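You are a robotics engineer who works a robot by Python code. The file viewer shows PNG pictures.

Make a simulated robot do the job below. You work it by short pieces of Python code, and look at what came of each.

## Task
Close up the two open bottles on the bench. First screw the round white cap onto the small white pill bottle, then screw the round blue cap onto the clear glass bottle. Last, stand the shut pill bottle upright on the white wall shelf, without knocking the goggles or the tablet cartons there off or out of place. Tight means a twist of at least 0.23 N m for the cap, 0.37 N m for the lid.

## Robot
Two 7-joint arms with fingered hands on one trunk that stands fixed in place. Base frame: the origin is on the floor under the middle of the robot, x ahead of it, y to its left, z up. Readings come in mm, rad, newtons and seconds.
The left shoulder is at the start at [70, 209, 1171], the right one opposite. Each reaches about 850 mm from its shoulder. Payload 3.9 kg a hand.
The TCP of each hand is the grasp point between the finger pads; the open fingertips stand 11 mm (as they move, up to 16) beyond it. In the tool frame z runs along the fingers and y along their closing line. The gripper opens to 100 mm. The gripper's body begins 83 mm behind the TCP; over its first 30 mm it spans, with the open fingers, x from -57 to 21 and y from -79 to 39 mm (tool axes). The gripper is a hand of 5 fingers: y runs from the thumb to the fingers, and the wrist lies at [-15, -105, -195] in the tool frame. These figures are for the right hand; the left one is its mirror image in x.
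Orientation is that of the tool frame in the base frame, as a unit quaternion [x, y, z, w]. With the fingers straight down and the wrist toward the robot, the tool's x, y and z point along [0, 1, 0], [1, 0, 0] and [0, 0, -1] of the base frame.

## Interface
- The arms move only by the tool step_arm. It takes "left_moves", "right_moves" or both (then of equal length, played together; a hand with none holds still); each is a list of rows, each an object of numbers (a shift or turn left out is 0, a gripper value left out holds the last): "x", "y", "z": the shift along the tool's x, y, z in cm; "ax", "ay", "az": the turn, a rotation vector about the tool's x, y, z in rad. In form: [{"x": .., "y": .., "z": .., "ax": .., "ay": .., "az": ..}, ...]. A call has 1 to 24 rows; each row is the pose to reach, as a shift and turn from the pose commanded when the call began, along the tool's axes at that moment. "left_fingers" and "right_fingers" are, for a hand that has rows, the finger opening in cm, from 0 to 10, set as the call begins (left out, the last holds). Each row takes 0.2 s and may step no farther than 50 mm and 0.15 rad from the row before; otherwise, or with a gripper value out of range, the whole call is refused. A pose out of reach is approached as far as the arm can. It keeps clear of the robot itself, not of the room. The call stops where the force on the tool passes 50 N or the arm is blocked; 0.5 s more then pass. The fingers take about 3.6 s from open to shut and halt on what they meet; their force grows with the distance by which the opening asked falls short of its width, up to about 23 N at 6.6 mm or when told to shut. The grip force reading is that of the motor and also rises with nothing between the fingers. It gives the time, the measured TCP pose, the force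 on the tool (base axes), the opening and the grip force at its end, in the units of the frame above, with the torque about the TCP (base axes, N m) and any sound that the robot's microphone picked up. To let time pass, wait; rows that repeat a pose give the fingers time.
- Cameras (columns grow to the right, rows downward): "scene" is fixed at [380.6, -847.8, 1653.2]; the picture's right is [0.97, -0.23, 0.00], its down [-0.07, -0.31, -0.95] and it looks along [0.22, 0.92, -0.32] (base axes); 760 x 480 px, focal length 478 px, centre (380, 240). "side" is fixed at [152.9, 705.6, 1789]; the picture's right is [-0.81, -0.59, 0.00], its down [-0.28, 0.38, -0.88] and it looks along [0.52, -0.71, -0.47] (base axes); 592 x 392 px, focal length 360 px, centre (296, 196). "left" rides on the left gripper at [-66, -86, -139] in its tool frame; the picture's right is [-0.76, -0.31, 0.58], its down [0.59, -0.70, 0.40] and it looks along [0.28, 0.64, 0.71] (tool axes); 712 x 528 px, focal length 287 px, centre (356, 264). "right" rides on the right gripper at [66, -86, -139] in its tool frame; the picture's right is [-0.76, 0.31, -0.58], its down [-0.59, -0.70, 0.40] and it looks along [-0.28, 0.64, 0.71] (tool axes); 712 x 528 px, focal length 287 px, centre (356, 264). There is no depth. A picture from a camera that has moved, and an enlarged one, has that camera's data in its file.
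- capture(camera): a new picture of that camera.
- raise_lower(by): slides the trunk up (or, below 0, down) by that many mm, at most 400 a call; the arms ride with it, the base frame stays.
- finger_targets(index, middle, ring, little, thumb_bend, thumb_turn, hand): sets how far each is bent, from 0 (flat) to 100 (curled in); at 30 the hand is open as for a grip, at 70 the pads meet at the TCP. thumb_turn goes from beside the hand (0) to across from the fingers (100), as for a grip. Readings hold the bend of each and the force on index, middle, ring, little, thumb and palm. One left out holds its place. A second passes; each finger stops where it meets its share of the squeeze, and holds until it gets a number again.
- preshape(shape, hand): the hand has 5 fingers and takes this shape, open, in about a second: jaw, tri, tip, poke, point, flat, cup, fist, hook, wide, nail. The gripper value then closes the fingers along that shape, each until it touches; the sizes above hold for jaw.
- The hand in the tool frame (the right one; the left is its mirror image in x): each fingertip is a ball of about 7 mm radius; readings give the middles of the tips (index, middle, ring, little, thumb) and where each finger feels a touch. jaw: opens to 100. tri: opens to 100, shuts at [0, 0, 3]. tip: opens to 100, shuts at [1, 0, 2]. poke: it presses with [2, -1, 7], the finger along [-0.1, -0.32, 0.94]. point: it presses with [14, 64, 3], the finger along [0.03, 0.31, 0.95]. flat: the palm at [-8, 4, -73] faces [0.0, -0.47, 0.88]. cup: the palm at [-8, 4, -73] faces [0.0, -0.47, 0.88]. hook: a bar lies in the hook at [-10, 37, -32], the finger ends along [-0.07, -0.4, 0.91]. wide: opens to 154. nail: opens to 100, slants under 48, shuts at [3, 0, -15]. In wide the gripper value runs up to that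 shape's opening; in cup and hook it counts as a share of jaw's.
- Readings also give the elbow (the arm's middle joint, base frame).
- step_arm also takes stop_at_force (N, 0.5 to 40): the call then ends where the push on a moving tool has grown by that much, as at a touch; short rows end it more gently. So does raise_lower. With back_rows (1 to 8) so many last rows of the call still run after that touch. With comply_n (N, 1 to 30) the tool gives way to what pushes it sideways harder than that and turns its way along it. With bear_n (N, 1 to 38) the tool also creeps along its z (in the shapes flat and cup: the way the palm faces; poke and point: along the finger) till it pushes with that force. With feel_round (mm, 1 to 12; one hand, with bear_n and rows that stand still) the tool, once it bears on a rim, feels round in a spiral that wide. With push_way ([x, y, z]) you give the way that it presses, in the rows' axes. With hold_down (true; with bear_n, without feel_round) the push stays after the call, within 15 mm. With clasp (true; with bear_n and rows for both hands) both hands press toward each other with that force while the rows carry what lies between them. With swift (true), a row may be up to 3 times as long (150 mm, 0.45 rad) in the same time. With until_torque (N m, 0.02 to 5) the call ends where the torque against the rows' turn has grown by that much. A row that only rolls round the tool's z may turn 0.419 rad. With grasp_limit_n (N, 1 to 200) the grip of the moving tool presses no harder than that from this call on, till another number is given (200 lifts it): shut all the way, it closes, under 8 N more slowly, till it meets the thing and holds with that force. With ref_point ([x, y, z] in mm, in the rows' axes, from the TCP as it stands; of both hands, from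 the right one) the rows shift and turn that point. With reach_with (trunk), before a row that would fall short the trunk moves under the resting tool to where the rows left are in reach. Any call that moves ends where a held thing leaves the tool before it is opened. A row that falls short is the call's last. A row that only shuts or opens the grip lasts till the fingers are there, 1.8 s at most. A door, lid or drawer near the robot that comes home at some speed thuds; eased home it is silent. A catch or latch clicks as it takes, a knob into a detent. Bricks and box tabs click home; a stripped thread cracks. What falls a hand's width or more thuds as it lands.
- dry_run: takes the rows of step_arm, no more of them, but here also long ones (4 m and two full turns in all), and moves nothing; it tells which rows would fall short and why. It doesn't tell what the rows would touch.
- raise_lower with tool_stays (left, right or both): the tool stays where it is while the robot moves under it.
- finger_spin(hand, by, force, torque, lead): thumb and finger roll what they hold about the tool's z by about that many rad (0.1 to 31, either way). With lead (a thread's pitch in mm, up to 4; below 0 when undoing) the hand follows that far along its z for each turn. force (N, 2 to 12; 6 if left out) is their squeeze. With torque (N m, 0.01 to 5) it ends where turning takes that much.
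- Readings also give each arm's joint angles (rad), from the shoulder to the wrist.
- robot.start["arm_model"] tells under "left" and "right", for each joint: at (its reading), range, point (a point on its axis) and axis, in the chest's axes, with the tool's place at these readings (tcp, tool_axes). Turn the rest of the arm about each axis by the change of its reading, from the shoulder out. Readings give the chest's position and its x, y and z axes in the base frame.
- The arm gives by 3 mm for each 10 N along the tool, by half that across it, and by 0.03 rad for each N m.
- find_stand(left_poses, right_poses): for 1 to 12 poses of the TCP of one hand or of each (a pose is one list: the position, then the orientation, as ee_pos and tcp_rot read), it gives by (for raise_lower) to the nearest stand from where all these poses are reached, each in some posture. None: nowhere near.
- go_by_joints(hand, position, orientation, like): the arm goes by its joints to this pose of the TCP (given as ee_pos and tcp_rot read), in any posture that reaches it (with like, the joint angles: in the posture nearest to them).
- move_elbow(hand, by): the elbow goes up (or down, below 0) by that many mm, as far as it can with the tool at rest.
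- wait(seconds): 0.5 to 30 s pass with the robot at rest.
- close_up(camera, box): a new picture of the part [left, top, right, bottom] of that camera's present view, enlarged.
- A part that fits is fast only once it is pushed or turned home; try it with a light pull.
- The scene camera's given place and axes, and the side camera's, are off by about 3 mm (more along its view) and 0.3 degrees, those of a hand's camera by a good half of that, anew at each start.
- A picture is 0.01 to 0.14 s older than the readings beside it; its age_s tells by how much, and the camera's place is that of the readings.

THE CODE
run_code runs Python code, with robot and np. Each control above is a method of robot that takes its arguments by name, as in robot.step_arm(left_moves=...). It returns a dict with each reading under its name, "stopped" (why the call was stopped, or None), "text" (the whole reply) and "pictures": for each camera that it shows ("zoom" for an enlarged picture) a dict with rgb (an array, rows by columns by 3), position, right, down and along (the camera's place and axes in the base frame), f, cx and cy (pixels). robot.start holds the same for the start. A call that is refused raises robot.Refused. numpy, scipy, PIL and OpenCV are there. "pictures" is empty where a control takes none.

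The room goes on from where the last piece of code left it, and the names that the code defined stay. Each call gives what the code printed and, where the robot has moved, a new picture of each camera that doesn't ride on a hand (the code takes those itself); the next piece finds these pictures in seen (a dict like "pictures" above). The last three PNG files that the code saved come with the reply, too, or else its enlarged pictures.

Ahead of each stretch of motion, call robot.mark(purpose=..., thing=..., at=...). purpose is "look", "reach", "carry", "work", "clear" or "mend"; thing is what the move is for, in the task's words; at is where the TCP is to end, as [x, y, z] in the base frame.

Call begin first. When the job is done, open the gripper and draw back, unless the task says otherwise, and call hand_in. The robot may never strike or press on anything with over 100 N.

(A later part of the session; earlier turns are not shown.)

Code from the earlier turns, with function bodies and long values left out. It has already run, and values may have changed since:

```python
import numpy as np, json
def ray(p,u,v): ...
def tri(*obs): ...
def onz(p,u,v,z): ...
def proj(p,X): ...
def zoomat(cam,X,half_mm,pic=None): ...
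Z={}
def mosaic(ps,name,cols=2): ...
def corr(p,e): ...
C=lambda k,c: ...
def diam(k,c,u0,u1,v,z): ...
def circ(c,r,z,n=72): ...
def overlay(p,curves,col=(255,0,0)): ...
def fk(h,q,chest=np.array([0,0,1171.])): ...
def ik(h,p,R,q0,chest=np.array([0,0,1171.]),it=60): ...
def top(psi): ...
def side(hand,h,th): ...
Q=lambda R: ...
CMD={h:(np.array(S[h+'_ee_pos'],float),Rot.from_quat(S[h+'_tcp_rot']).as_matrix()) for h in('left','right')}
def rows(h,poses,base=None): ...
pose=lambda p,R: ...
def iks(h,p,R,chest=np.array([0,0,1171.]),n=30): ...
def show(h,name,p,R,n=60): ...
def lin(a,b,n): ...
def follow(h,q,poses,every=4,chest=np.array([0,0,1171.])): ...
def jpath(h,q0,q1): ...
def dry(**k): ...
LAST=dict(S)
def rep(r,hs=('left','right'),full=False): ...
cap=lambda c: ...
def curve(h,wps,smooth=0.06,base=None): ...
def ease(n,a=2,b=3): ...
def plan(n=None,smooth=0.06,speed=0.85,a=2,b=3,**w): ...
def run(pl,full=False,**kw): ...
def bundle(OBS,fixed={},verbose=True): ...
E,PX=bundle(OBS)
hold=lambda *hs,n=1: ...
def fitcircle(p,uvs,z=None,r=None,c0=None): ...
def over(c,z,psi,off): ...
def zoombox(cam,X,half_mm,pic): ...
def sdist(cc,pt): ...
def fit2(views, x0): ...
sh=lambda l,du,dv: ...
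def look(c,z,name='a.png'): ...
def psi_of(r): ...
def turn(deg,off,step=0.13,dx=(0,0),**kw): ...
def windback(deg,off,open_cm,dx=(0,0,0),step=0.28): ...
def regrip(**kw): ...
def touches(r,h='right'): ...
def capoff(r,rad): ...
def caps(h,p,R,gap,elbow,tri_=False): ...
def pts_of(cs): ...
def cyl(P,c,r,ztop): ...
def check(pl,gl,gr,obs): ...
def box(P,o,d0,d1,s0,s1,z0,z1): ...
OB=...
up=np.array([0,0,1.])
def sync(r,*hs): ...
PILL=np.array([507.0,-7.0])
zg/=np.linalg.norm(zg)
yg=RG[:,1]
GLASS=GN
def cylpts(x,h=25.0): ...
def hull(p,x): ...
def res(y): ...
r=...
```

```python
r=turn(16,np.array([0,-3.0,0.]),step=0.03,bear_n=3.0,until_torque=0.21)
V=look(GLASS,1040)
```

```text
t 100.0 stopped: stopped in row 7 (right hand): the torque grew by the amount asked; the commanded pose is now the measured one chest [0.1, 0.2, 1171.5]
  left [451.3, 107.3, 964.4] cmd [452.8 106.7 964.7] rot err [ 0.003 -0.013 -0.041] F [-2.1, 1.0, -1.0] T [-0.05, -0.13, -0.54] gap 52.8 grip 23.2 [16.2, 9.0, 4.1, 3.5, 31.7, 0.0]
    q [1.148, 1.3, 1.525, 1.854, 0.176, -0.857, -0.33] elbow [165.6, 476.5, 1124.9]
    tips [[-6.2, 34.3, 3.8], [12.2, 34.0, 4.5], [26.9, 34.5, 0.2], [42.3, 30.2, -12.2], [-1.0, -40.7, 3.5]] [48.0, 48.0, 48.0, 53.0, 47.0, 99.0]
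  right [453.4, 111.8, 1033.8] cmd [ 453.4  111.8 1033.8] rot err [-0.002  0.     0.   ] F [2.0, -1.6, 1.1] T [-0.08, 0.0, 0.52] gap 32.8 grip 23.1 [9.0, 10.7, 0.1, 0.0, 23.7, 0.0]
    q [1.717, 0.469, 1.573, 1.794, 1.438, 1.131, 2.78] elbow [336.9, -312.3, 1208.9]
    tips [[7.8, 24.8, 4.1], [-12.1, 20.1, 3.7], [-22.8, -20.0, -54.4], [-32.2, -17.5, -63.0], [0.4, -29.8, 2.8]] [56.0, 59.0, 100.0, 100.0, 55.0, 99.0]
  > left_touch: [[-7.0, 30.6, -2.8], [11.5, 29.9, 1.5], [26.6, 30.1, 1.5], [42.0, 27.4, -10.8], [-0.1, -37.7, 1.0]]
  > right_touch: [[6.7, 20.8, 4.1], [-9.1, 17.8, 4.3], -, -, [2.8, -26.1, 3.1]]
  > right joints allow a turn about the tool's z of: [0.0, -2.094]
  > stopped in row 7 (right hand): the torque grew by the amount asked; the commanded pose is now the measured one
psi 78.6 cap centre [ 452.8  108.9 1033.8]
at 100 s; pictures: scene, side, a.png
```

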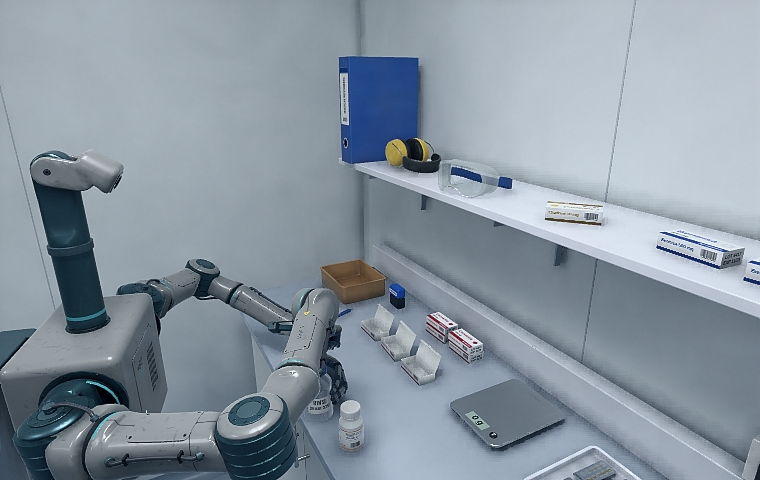

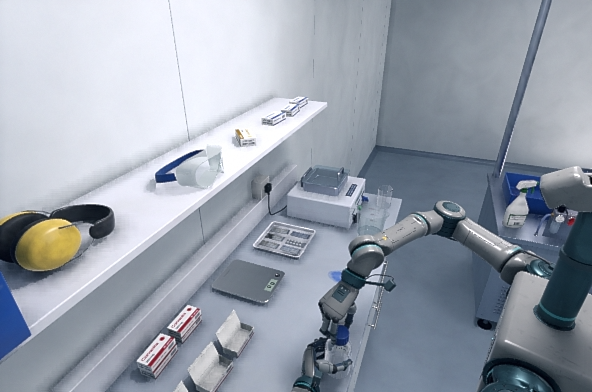

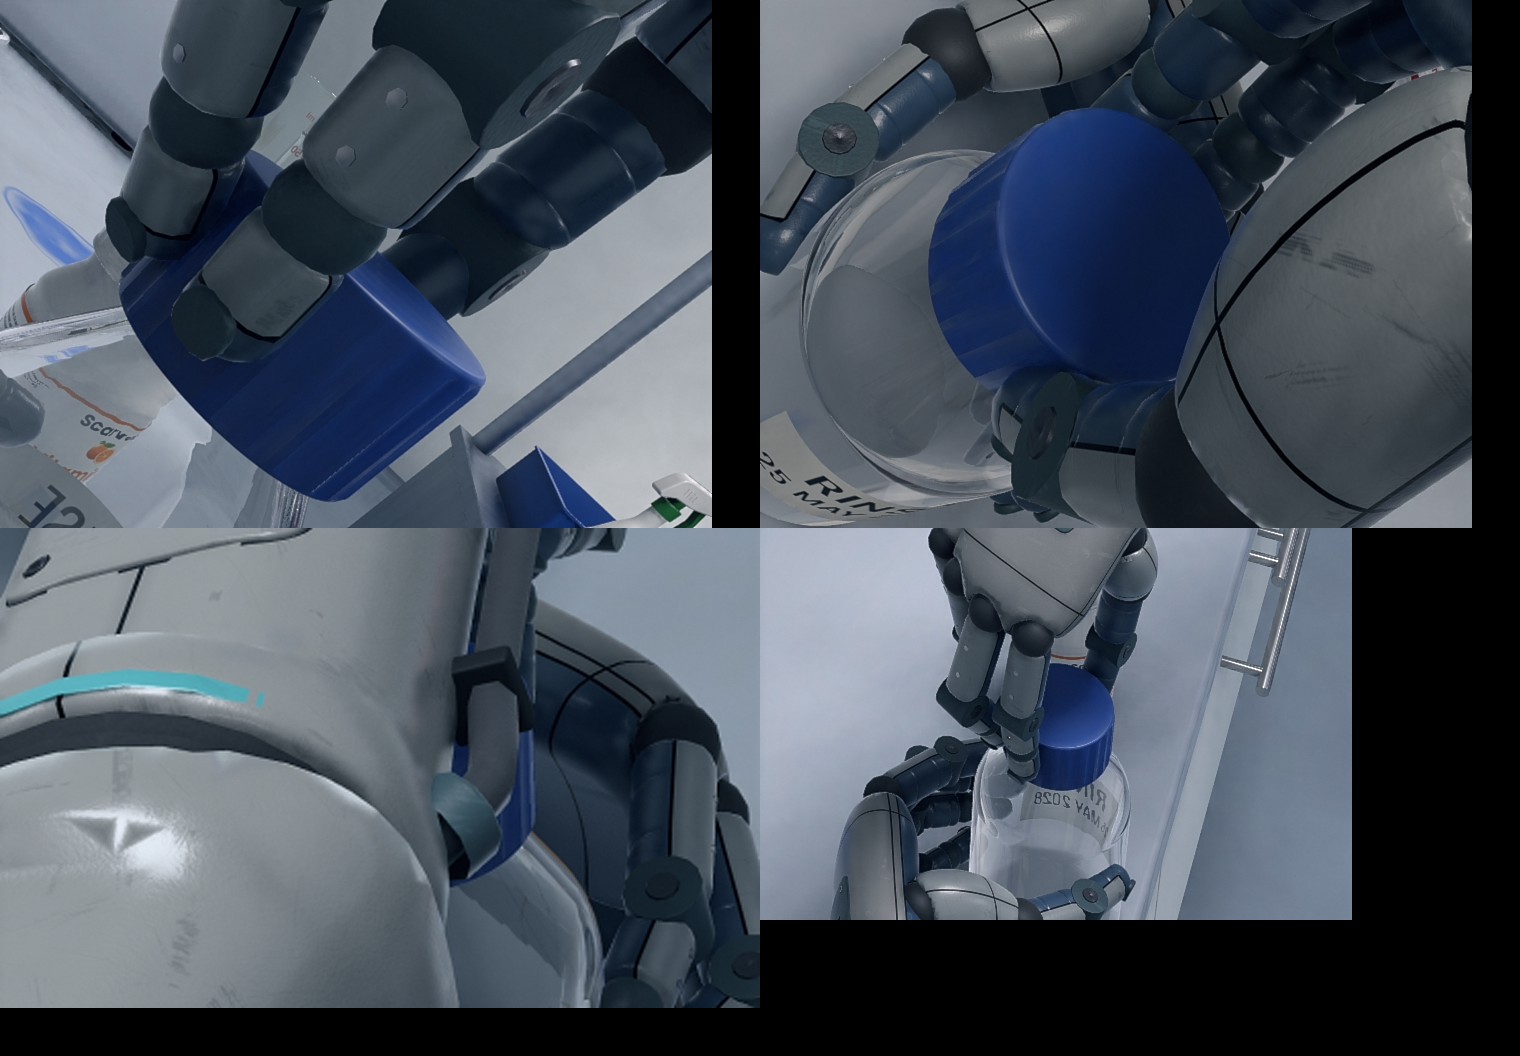

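```python
robot.mark(purpose='clear',thing='round blue cap and clear glass bottle',at=[500,-230,1150])
r=robot.step_arm(right_moves=[{'az':0.}],right_fingers=7.0);rep(r);sync(r,'left','right')
if r['right_finger_gap']>60:
    p=CMD['right'][0]
    pr=plan(right=[(p+[0,0,55],top(78)),([470,20,1135],top(74)),([500,-230,1150],top(55))])['right']
    pl={'right':pr,'left':[CMD['left']]*len(pr)};check(pl,100,70,{k:v for k,v in OB.items() if k!='bcap'})
    d=dry(**pl)
    if 'every row is in reach' in d['text']: r=run(pl,left_fingers=10.0)
cur=[circ(PILL,21,999.5),circ(PILL,26.5,955),circ(GLASS,23.5,1042.5),circ(GLASS,23.7,1017),circ(GLASS,34.5,901)]
R7=cap('right')
Z['e','scene']=zoomat('scene',[470,60,970],100);Z['e','side']=zoomat('side',[470,70,980],100);Z['e','right']=zoomat('right',[470,60,980],100,R7)
mosaic([overlay(C('e',c),cur) for c in ('scene','side','right')],'a.png')
p=C('gog','left');print('goggles',[onz(p,u,v-528,z) for u,v,z in ((190,1012,1402),(130,995,1440),(90,965,1440),(105,950,1460))])
p=C('gap','side');print('muffs',[onz(p,u-760,v,z) for u,v,z in ((1002,205,1430),(1000,235,1403),(965,254,1403),(985,185,1435))],'gog',[onz(p,u-760,v,z) for u,v,z in ((1087,120,1438),(1130,120,1440),(1205,146,1402))])
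```

```text
t 101.4 stopped: None chest [0.2, 0.3, 1171.5]
  left [452.2, 106.6, 964.7] cmd [452.8 106.7 964.7] rot err [ 0.004 -0.012 -0.023] F [0.2, -0.2, -0.6] T [0.0, -0.08, 0.0] gap 52.8 grip 22.9 [17.2, 8.3, 4.0, 2.5, 31.0, 0.1]
    q [1.145, 1.307, 1.527, 1.864, 0.178, -0.834, -0.342] elbow [164.0, 476.6, 1128.6]
  right [453.7, 112.7, 1033.6] cmd [ 453.4  111.8 1033.8] rot err [ 0.     0.    -0.014] F [-0.5, -0.3, -0.6] T [-0.02, -0.04, -0.01] gap 70.6 grip 0.1 [0.1, 0.1, 0.0, 0.1, 0.0, 0.0]
    q [1.719, 0.469, 1.573, 1.796, 1.431, 1.127, 2.8] elbow [337.3, -311.2, 1211.3]
  > left_mean force: [-0.78, 0.72, -0.54]
  > left_touch: [[-6.3, 31.5, -3.9], [11.0, 29.5, 2.3], [27.0, 30.1, 1.9], [42.2, 25.8, -11.1], [-1.5, -37.5, 1.1]]
  > right_mean force: [0.97, -0.7, 0.49]
  > right joints allow a turn about the tool's z of: [0.0, -2.094]
('left', 'pill') (52, 12, 'f0')
('left', 'glass') (8, 12, 'thumb')
('left', 'bench') (15, 12, 'f3b')
('right', 'glass') (7, 0, 'thumb')
{'left': array([ 1.15,  1.31,  1.53,  1.87,  0.17, -0.83, -0.34]), 'right': array([1.94, 1.26, 1.63, 1.81, 1.54, 1.6 , 2.31])}
every row is in reach
t 104.4 stopped: None chest [-0.0, 0.2, 1171.5]
  left [452.1, 106.5, 964.7] cmd [452.2 106.6 964.7] rot err [-0.001  0.003  0.001] F [0.7, -0.2, -0.2] T [0.0, 0.0, -0.01] gap 99.7 grip 0.1 [0.0, 0.0, 0.1, 0.0, 0.0, 0.0]
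    q [1.145, 1.307, 1.525, 1.864, 0.178, -0.834, -0.339] elbow [164.0, 476.6, 1128.6]
  right [500.5, -229.2, 1149.2] cmd [ 500. -230. 1150.] rot err [0.001 0.002 0.003] F [-0.1, 0.0, 0.0] T [-0.01, 0.0, 0.02] gap 70.6 grip 0.1 [0.1, 0.1, 0.0, 0.0, 0.0, 0.0]
    q [1.967, 1.262, 1.602, 1.81, 1.553, 1.587, 2.314] elbow [176.4, -472.6, 1217.8]
  > left joints allow a turn about the tool's z of: [2.094, -2.793]
  > right joints allow a turn about the tool's z of: [0.524, -5.585]
goggles [array([ 789.1,  235.9, 1402. ]), array([ 788.1,  256. , 1440. ]), array([ 855.3,  280.1, 1440. ]), array([ 815.4,  254.1, 1460. ])]
muffs [array([ 782.1,  434.3, 1430. ]), array([ 781.2,  443.5, 1403. ]), array([ 777.3,  477.9, 1403. ]), array([ 819.9,  428.1, 1435. ])] gog [array([ 862.1,  289.4, 1438. ]), array([ 820.8,  264.2, 1440. ]), array([ 768.9,  209.9, 1402. ])]
at 104 s; pictures: scene, side, a.png
```

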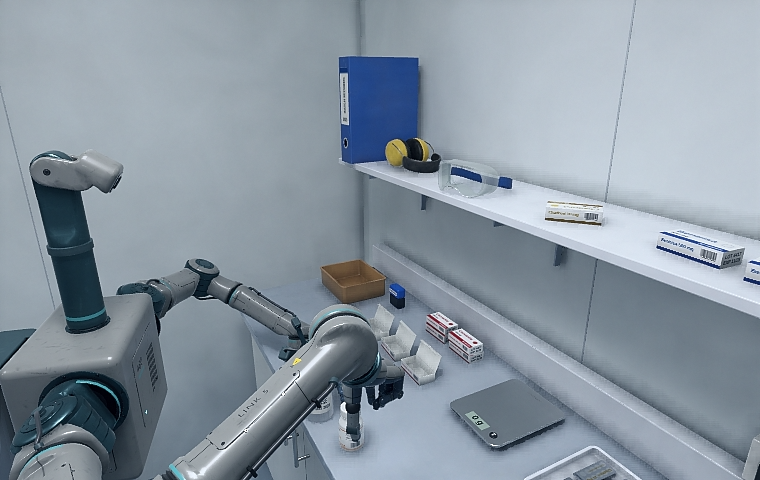

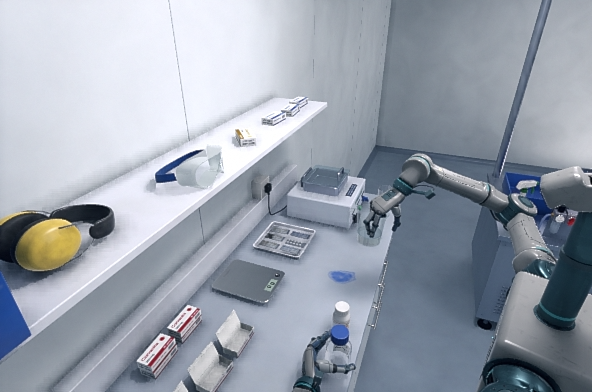

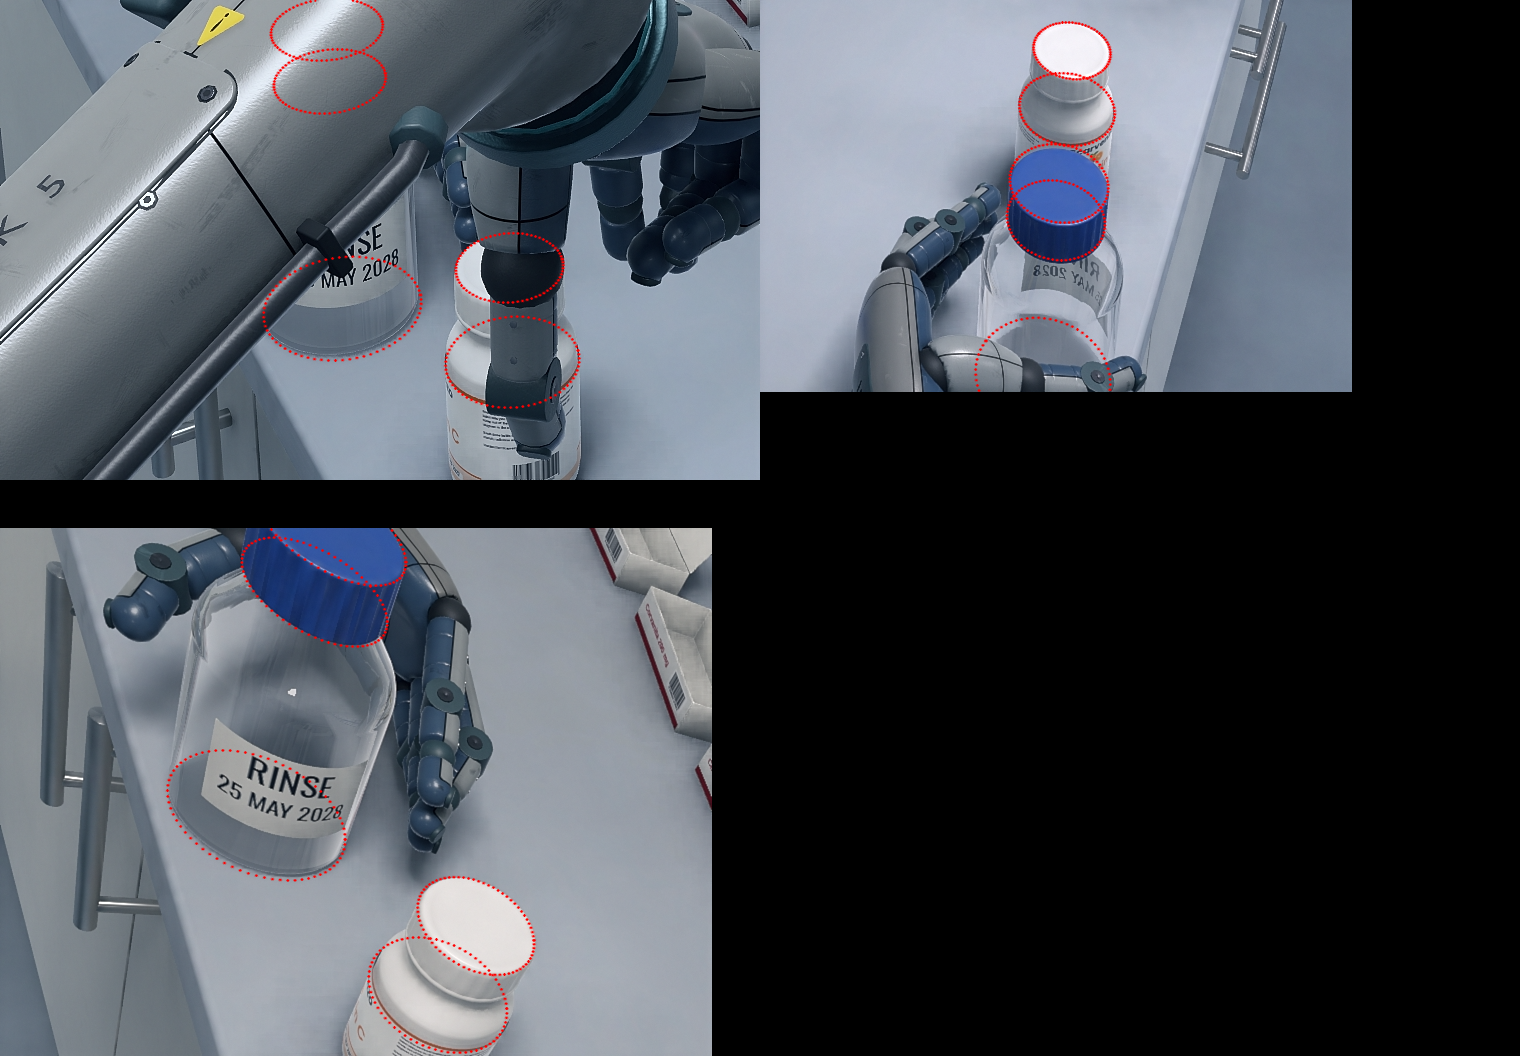

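```python
OB.pop('bcap',None);OB['glass']=lambda P:np.minimum(cyl(P,GLASS,35,1000),cyl(P,GLASS,24,1043))
RP=side('left',-132,12);zp=np.array([RP[0,2],RP[1,2],0]);zp/=np.linalg.norm(zp);yp=RP[:,1]
PL=np.r_[PILL,951.5]+1.5*zp+2.5*yp;p0=CMD['left'][0]
pl=plan(left=[(p0-45*zg-3*yg+5*up,side('left',-113,12)),(p0-88*zg+5*yg+18*up,side('left',-116,12)),(PL-135*zp-20*yp+40*up,side('left',-125,12)),(PL-85*zp+6*yp+20*up,side('left',-131,12)),(PL-45*zp+3*yp+6*up,RP)],smooth=0.04,n=17)
check(pl,100,70,OB);d=dry(**pl)
if 'every row is in reach' in d['text']:
    robot.mark(purpose='reach',thing='small white pill bottle',at=[float(v) for v in PL])
    r=run(pl)
R7=cap('right');L7=cap('left')
Z['e','left']=zoomat('left',[*PILL,975],50,L7);Z['e','side']=zoomat('side',[490,50,980],110);Z['e','right']=zoomat('right',[490,50,970],120,R7)
mosaic([overlay(C('e',c),cur) for c in ('left','side','right')],'a.png')
```

```text
('left', 'pill') (28, 16, 'thumb')
('left', 'glass') (8, 0, 'thumb')
('left', 'cartons') (44, 12, 'forearm')
('left', 'bench') (7, 16, 'f3b')
{'left': array([ 1.25,  0.68,  1.53,  1.17,  0.2 , -1.3 , -0.04]), 'right': array([1.97, 1.26, 1.6 , 1.81, 1.55, 1.59, 2.31])}
every row is in reach
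t 108.1 stopped: None chest [0.1, 0.1, 1172.0]
  left [538.1, 22.5, 957.3] cmd [540.2  21.6 957.5] rot err [0.001 0.001 0.001] F [-0.1, 0.5, 1.0] T [-0.02, -0.01, 0.01] gap 99.7 grip 0.0 [0.0, 0.0, 0.1, 0.0, 0.0, 0.1]
    q [1.262, 0.684, 1.501, 1.171, 0.215, -1.299, -0.054] elbow [301.3, 368.6, 1097.9]
  right [500.7, -229.0, 1149.1] cmd [ 500. -230. 1150.] rot err [0.001 0.002 0.003] F [-0.8, -0.7, -0.1] T [0.03, -0.03, 0.02] gap 70.6 grip 0.0 [0.0, 0.0, 0.0, 0.1, 0.0, 0.0]
    q [1.967, 1.26, 1.602, 1.81, 1.553, 1.587, 2.316] elbow [176.4, -472.6, 1217.8]
  > left joints allow a turn about the tool's z of: [0.873, -2.094]
at 108 s; pictures: scene, side, a.png
```

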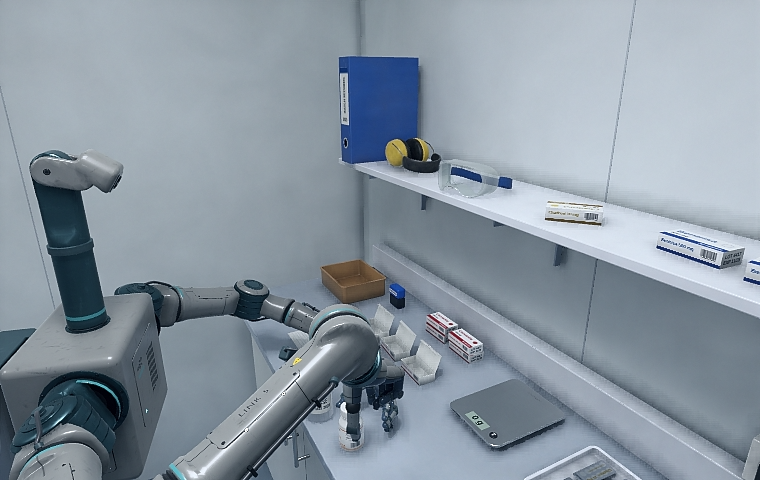

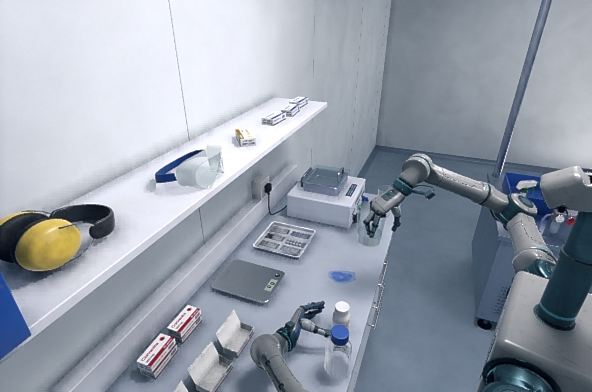

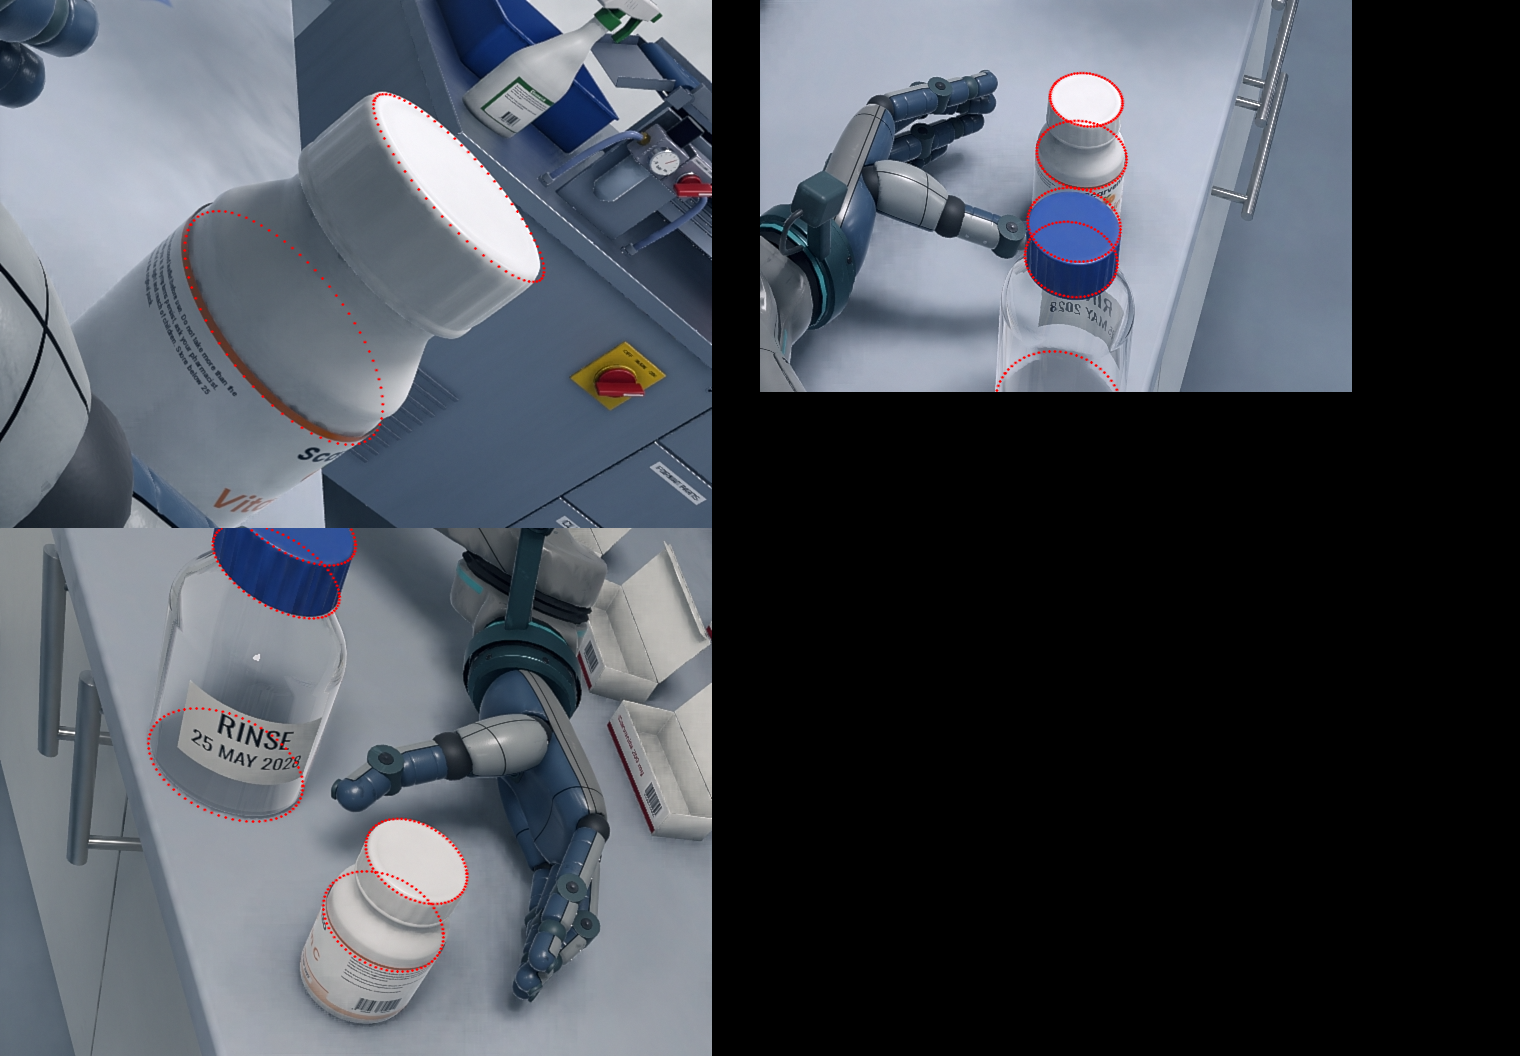

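```python
r=run(plan(left=[(PL,RP)],n=5,a=1,b=3),left_fingers=7.6)
r=run(hold('left',n=2),full=True,left_fingers=0)
SP=np.array([785.,346.]);RS=side('left',-22,12);zs_=np.array([RS[0,2],RS[1,2],0]);zs_/=np.linalg.norm(zs_);ys_=RS[:,1]
PS=np.r_[SP,1450.5]+1.5*zs_+3*ys_
OB2={k:v for k,v in OB.items() if k!='pill'}
OB2['gog']=lambda P:box(P,np.array([750,255]),5,210,-170,25,1400,1475);OB2['muff']=lambda P:cyl(P,np.array([815,520]),98,1495)
pl=plan(left=[(PL+[12,0,70],RP),([550,30,1130],side('left',-118,12)),([615,270,1440],side('left',-50,12)),(PS-135*zs_+45*up-25*ys_,side('left',-28,12)),(PS-55*zs_+32*up,RS)],smooth=0.04,n=24)
check(pl,53,70,OB2);follow('left',LAST['left_joint angles'],pl['left']+[(PS+20*up,RS),(PS,RS)],2)
dry(left=pl['left'][2:]+[(PS+20*up,RS),(PS,RS)])
R7=cap('right');L7=cap('left')
Z['e','left']=zoomat('left',[*PILL,975],50,L7);Z['e','right']=zoomat('right',[*PILL,950],70,R7)
mosaic([overlay(C('e',c),cur) for c in ('left','right')],'a.png')
```

```text
t 109.6 stopped: None chest [-0.0, 0.3, 1171.2]
  left [508.5, -9.0, 952.1] cmd [507.9  -9.8 951.5] rot err [ 0.002 -0.001  0.002] F [0.4, 0.3, 0.3] T [0.0, -0.03, -0.03] gap 75.1 grip 0.0 [0.0, 0.0, 0.1, 0.0, 0.1, 0.0]
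    q [1.236, 0.724, 1.51, 1.349, 0.136, -1.127, -0.105] elbow [292.1, 378.1, 1093.2]
  right [500.6, -228.8, 1149.3] cmd [ 500. -230. 1150.] rot err [0.    0.    0.003] F [-0.5, 0.3, 0.0] T [0.01, 0.03, -0.02] gap 70.6 grip 0.0 [0.1, 0.1, 0.0, 0.0, 0.0, 0.0]
    q [1.967, 1.258, 1.602, 1.808, 1.553, 1.588, 2.314] elbow [176.4, -472.6, 1217.8]
  > left joints allow a turn about the tool's z of: [1.047, -2.269]
t 111.8 stopped: None chest [0.1, 0.3, 1171.2]
  left [508.7, -9.0, 952.4] cmd [507.9  -9.8 951.5] rot err [ 0.001  0.001 -0.001] F [0.6, 0.9, 0.7] T [-0.01, -0.07, -0.02] gap 38.0 grip 23.4 [12.7, 7.7, 3.6, 0.1, 23.6, 0.0]
    q [1.236, 0.724, 1.51, 1.347, 0.138, -1.129, -0.105] elbow [289.1, 374.5, 1093.4]
    tips [[-5.9, 27.2, 3.6], [12.1, 27.0, 4.2], [27.3, 26.4, 0.9], [43.6, 22.9, -10.9], [-1.7, -32.5, 3.3]] [54.0, 54.0, 55.0, 60.0, 55.0, 100.0]
  right [500.6, -228.8, 1149.2] cmd [ 500. -230. 1150.] rot err [0.    0.    0.003] F [0.3, -0.2, 0.0] T [-0.01, 0.02, 0.01] gap 70.6 grip 0.0 [0.0, 0.0, 0.0, 0.0, 0.0, 0.0]
    q [1.967, 1.26, 1.602, 1.81, 1.553, 1.588, 2.316] elbow [176.4, -472.6, 1217.8]
    tips [[9.2, 42.3, 4.3], [-8.9, 42.0, 3.6], [-24.0, -16.0, -40.9], [-33.3, -16.1, -49.4], [-0.3, -43.1, 3.3]] [42.0, 42.0, 94.0, 96.0, 41.0, 99.0]
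  > left_mean force: [0.07, -0.43, 0.09]
  > left_touch: [[-5.7, 22.5, 0.1], [11.1, 23.4, 4.1], [26.8, 20.5, 1.4], -, [-1.0, -28.3, 2.2]]
  > right_mean force: [-0.1, 0.18, 0.02]
  > left joints allow a turn about the tool's z of: [1.047, -2.269]
('left', 'glass') (38, 0, 'flange')
('left', 'bench') (13, 0, 'f3b')
('left', 'shelf') (33, 23, 'f3b')
('left', 'gog') (50, 23, 'thumb')
('left', 'muff') (30, 23, 'f0')
{'left': array([ 2.53,  0.71,  0.95,  1.01, -1.5 , -0.87,  2.32]), 'right': array([1.97, 1.26, 1.6 , 1.81, 1.55, 1.59, 2.31])}
1 [514.  -9. 988.] [ 1.3   0.75  1.51  1.39  0.13 -1.12 -0.04] [ 293.  383. 1108.] [ 565.  206. 1014.] 
3 [ 530.    4. 1058.] [ 1.43  0.84  1.52  1.49  0.11 -1.04  0.08] [ 282.  403. 1140.] [ 563.  222. 1084.] 
5 [ 548.   31. 1125.] [ 1.57  0.97  1.52  1.61  0.05 -0.89  0.2 ] [ 258.  429. 1169.] [ 546.  252. 1151.] 
7 [ 561.   72. 1185.] [ 1.74  1.12  1.47  1.73 -0.08 -0.72  0.37] [ 220.  455. 1194.] [ 514.  288. 1211.] 
9 [ 574.  117. 1243.] [ 1.99  1.24  1.36  1.81 -0.33 -0.59  0.67] [ 184.  471. 1215.] [ 480.  317. 1269.] 
11 [ 586.  162. 1301.] [ 2.29  1.29  1.2   1.83 -0.7  -0.55  1.13] [ 158.  478. 1233.] [ 450.  336. 1327.] 
13 [ 598.  207. 1359.] [ 2.52  1.27  1.09  1.79 -1.04 -0.63  1.59] [ 144.  477. 1252.] [ 427.  347. 1385.] 
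15 [ 611.  253. 1416.] [ 2.67  1.2   1.05  1.69 -1.24 -0.77  1.92] [ 141.  468. 1278.] [ 413.  351. 1442.] 
17 [ 629.  308. 1459.] [ 2.74  1.1   1.02  1.55 -1.36 -0.89  2.12] [ 144.  455. 1305.] [ 414.  360. 1485.] 
19 [ 657.  361. 1487.] [ 2.72  0.98  0.98  1.35 -1.45 -0.95  2.24] [ 159.  433. 1331.] [ 436.  368. 1512.] 
21 [ 709.  371. 1486.] [ 2.61  0.8   0.95  1.13 -1.5  -0.9   2.31] [ 196.  398. 1350.] [ 489.  353. 1512.] 
23 [ 737.  369. 1483.] [ 2.53  0.71  0.95  1.01 -1.5  -0.88  2.32] [ 218.  377. 1354.] [ 517.  344. 1508.] 
25 [ 788.  348. 1450.] [ 2.38  0.57  0.94  0.84 -1.51 -0.77  2.32] [ 258.  345. 1344.] [ 568.  323. 1476.] 
every row is in reach
at 112 s; pictures: scene, side, a.png
```

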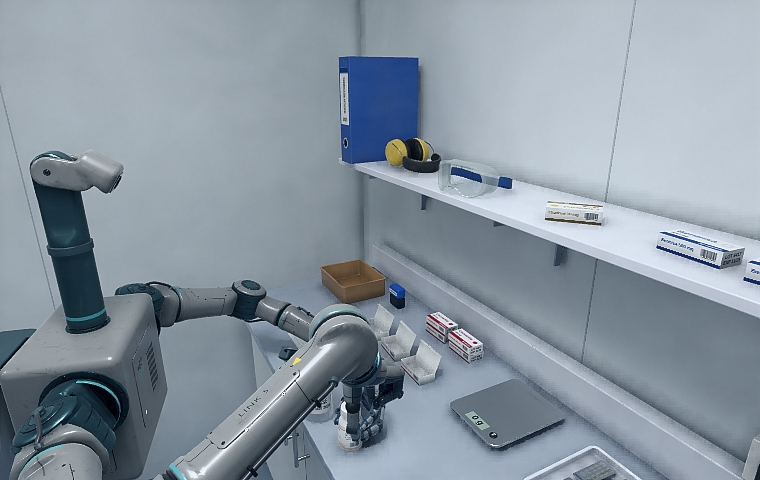

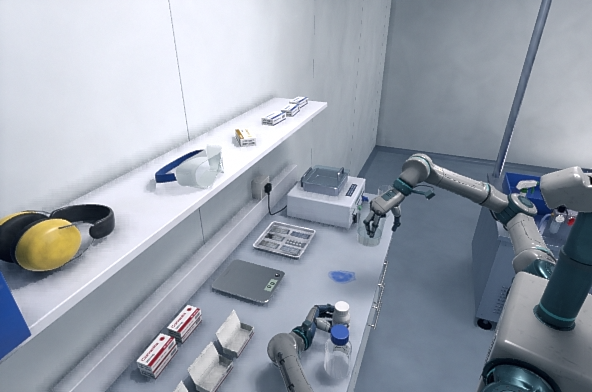

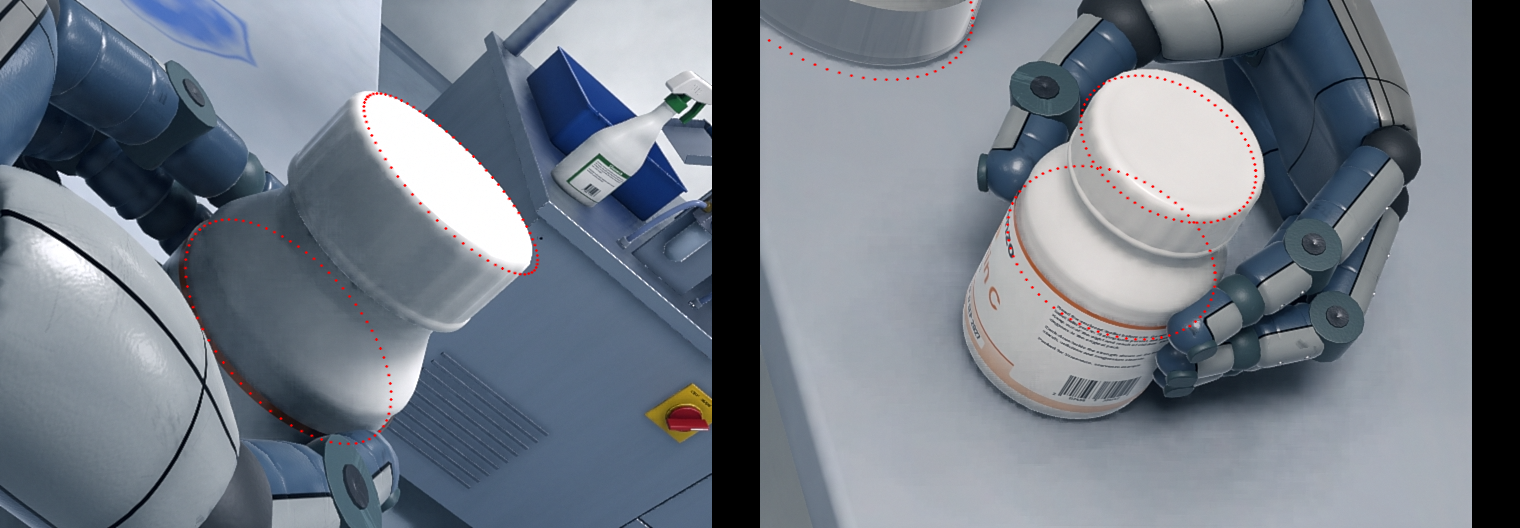

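```python
robot.mark(purpose='carry',thing='shut pill bottle',at=[float(v) for v in PS])
r=run(pl,full=True)
L8=cap('left');bp=np.array(r['left_ee_pos'])-1.5*zs_-3*ys_
cur=[circ(SP,26.5,1400),circ(bp,21,bp[2]+47.5),circ(bp,26,bp[2]-49)]
Z['s','left']=zoomat('left',bp+[0,0,15],60,L8);Z['s','side']=zoomat('side',[770,350,1440],110);Z['s','scene']=zoomat('scene',[770,350,1450],100)
mosaic([overlay(corr(L8,E['left']),cur)]+[overlay(C('s',c),cur) for c in ('left','side','scene')],'a.png')
```

```text
t 117.2 stopped: None chest [0.2, 0.4, 1171.5]
  left [737.1, 371.0, 1480.4] cmd [ 736.5  368.8 1482.5] rot err [-0.003  0.    -0.002] F [0.2, -0.3, -0.6] T [0.01, 0.0, -0.02] gap 36.6 grip 22.3 [12.2, 7.6, 3.6, 0.0, 23.2, 0.0]
    q [2.52, 0.714, 0.967, 1.007, -1.508, -0.878, 2.313] elbow [222.1, 379.8, 1352.1]
    tips [[-6.1, 26.6, 4.4], [12.1, 27.0, 4.2], [27.3, 26.4, 0.9], [43.6, 22.9, -10.9], [0.5, -33.7, 2.7]] [55.0, 54.0, 55.0, 60.0, 55.0, 100.0]
  right [500.7, -228.7, 1149.2] cmd [ 500. -230. 1150.] rot err [0.    0.    0.003] F [-0.3, -0.4, 0.4] T [-0.02, 0.01, 0.01] gap 70.6 grip 0.0 [0.0, 0.0, 0.1, 0.0, 0.1, 0.0]
    q [1.967, 1.26, 1.602, 1.81, 1.553, 1.588, 2.316] elbow [176.4, -472.6, 1217.8]
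    tips [[9.2, 42.3, 4.3], [-8.9, 42.0, 3.6], [-24.0, -16.0, -40.9], [-33.3, -16.1, -49.4], [-0.3, -43.1, 3.3]] [42.0, 42.0, 94.0, 96.0, 41.0, 99.0]
  > left_touch: [[-6.1, 22.9, 0.7], [11.5, 22.3, 4.0], [26.6, 21.1, 0.8], -, [0.4, -28.0, 3.5]]
  > left joints allow a turn about the tool's z of: [1.92, -0.524]
at 117 s; pictures: scene, side, a.png
```

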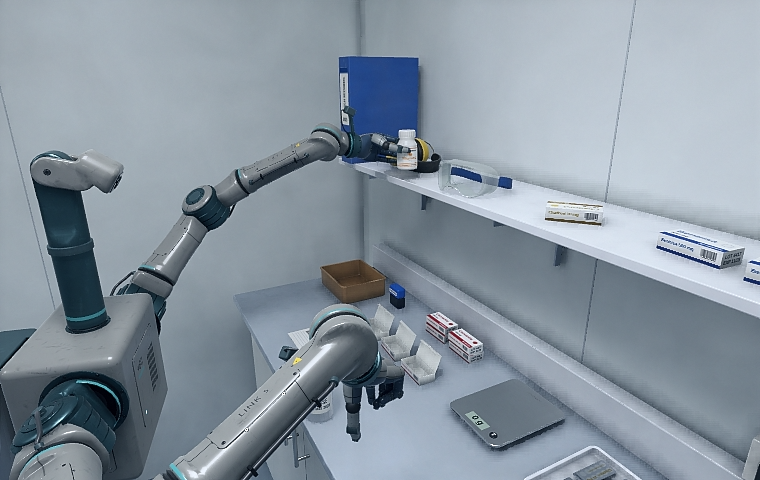

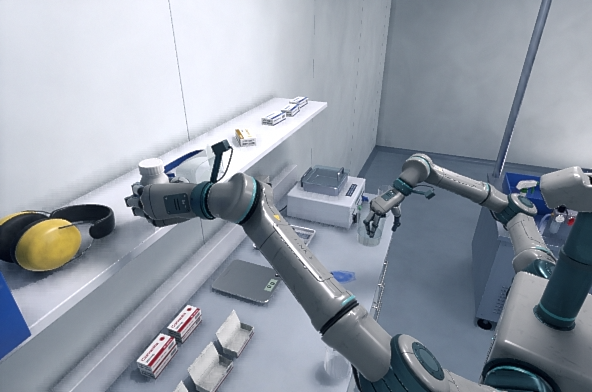

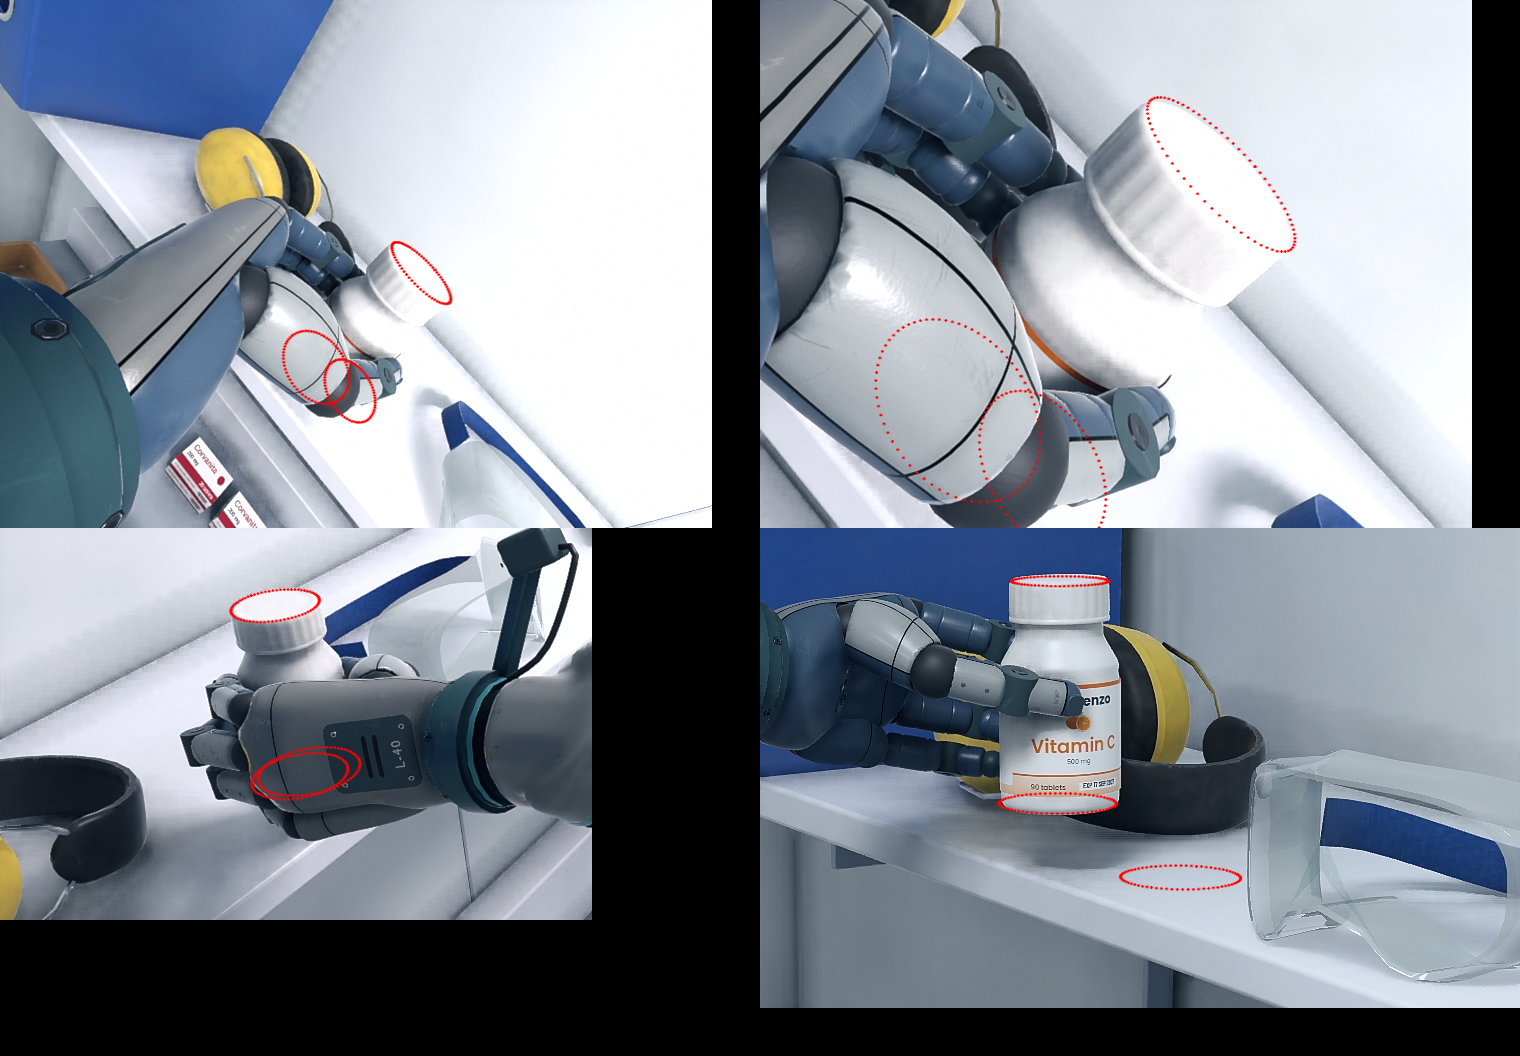

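```python
SP=np.array([786.,340.]);PS=np.r_[SP,1450.5]+1.5*zs_+3*ys_
pl=plan(left=[(PS-10*zs_+22*up,RS),(PS+8*up,RS)],n=5,a=1,b=2);check(pl,76,70,OB2)
r=run(pl)
if not r['stopped']:
    r=run({'left':[(PS+z*up,RS) for z in (5.5,3.5,2,0.7,-0.6,-1.9,-3.2,-4.5,-5.8)]},full=True,stop_at_force=3.0)
bp=np.array(r['left_ee_pos'])-1.5*zs_-3*ys_
cur=[circ(bp,26,1401),circ(bp,21,1498.5)]
Z['s','side']=zoomat('side',[780,345,1440],100);Z['s','scene']=zoomat('scene',[770,345,1450],80)
mosaic([overlay(C('s',c),cur) for c in ('side','scene')],'a.png')
```

```text
('left', 'shelf') (9, 4, 'f3b')
('left', 'gog') (0, 4, 'thumb')
('left', 'muff') (17, 1, 'f0b')
{'left': array([ 2.37,  0.55,  0.98,  0.8 , -1.5 , -0.8 ,  2.3 ]), 'right': array([1.97, 1.26, 1.6 , 1.81, 1.55, 1.59, 2.31])}
t 118.6 stopped: None chest [0.4, 0.2, 1171.5]
  left [789.4, 344.5, 1457.9] cmd [ 788.5  342.2 1458.5] rot err [-0.003  0.    -0.002] F [-0.2, 0.1, -1.0] T [-0.03, 0.01, 0.01] gap 36.3 grip 22.8 [11.9, 8.7, 4.1, 0.1, 25.0, 0.0]
    q [2.374, 0.548, 0.958, 0.792, -1.478, -0.785, 2.288] elbow [262.3, 336.0, 1347.5]
  right [500.9, -228.8, 1149.1] cmd [ 500. -230. 1150.] rot err [0.    0.    0.003] F [-0.8, 0.8, -0.1] T [0.01, 0.03, -0.01] gap 70.6 grip 0.0 [0.0, 0.0, 0.0, 0.0, 0.0, 0.1]
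    q [1.967, 1.26, 1.602, 1.81, 1.553, 1.588, 2.316] elbow [176.4, -472.6, 1217.8]
  > left_touch: [[-6.6, 21.8, -0.4], [11.0, 22.8, 3.3], [27.4, 22.5, 1.5], -, [1.2, -27.8, 2.7]]
  > left joints allow a turn about the tool's z of: [1.571, -0.349]
t 119.9 stopped: stopped in row 4 (left hand): the force on the tool changed by as much as was asked; the commanded pose now lies on the row's line, as far along as the tool got chest [-0.0, 0.3, 1171.6]
  left [788.8, 345.3, 1451.5] cmd [ 788.8  345.3 1451.5] rot err [0. 0. 0.] F [0.4, -0.4, -0.3] T [0.0, 0.03, 0.0] gap 37.1 grip 22.7 [12.6, 8.3, 3.1, 0.2, 23.8, 0.0]
    q [2.367, 0.574, 0.986, 0.831, -1.527, -0.796, 2.318] elbow [260.8, 345.1, 1343.4]
    tips [[-6.1, 26.6, 4.4], [10.9, 27.2, 4.5], [27.8, 25.8, 0.4], [43.6, 22.9, -10.9], [0.2, -32.8, 2.4]] [55.0, 54.0, 55.0, 60.0, 55.0, 100.0]
  right [500.5, -228.8, 1149.2] cmd [ 500. -230. 1150.] rot err [0.    0.    0.003] F [1.4, -0.5, 0.0] T [0.0, 0.02, 0.0] gap 70.6 grip 0.1 [0.1, 0.0, 0.0, 0.0, 0.0, 0.0]
    q [1.967, 1.26, 1.602, 1.81, 1.553, 1.588, 2.316] elbow [176.4, -472.6, 1217.8]
    tips [[9.2, 42.3, 4.3], [-8.9, 42.0, 3.6], [-24.0, -16.0, -40.9], [-33.3, -16.1, -49.4], [-0.3, -43.1, 3.3]] [42.0, 42.0, 94.0, 96.0, 41.0, 99.0]
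  > left_touch: [[-7.1, 23.0, -0.2], [10.6, 22.5, 1.9], [27.3, 20.8, 0.7], -, [0.3, -27.7, 1.8]]
  > left joints allow a turn about the tool's z of: [0.873, -0.349]
  > stopped in row 4 (left hand): the force on the tool changed by as much as was asked; the commanded pose now lies on the row's line, as far along as the tool got
at 120 s; pictures: scene, side, a.png
```

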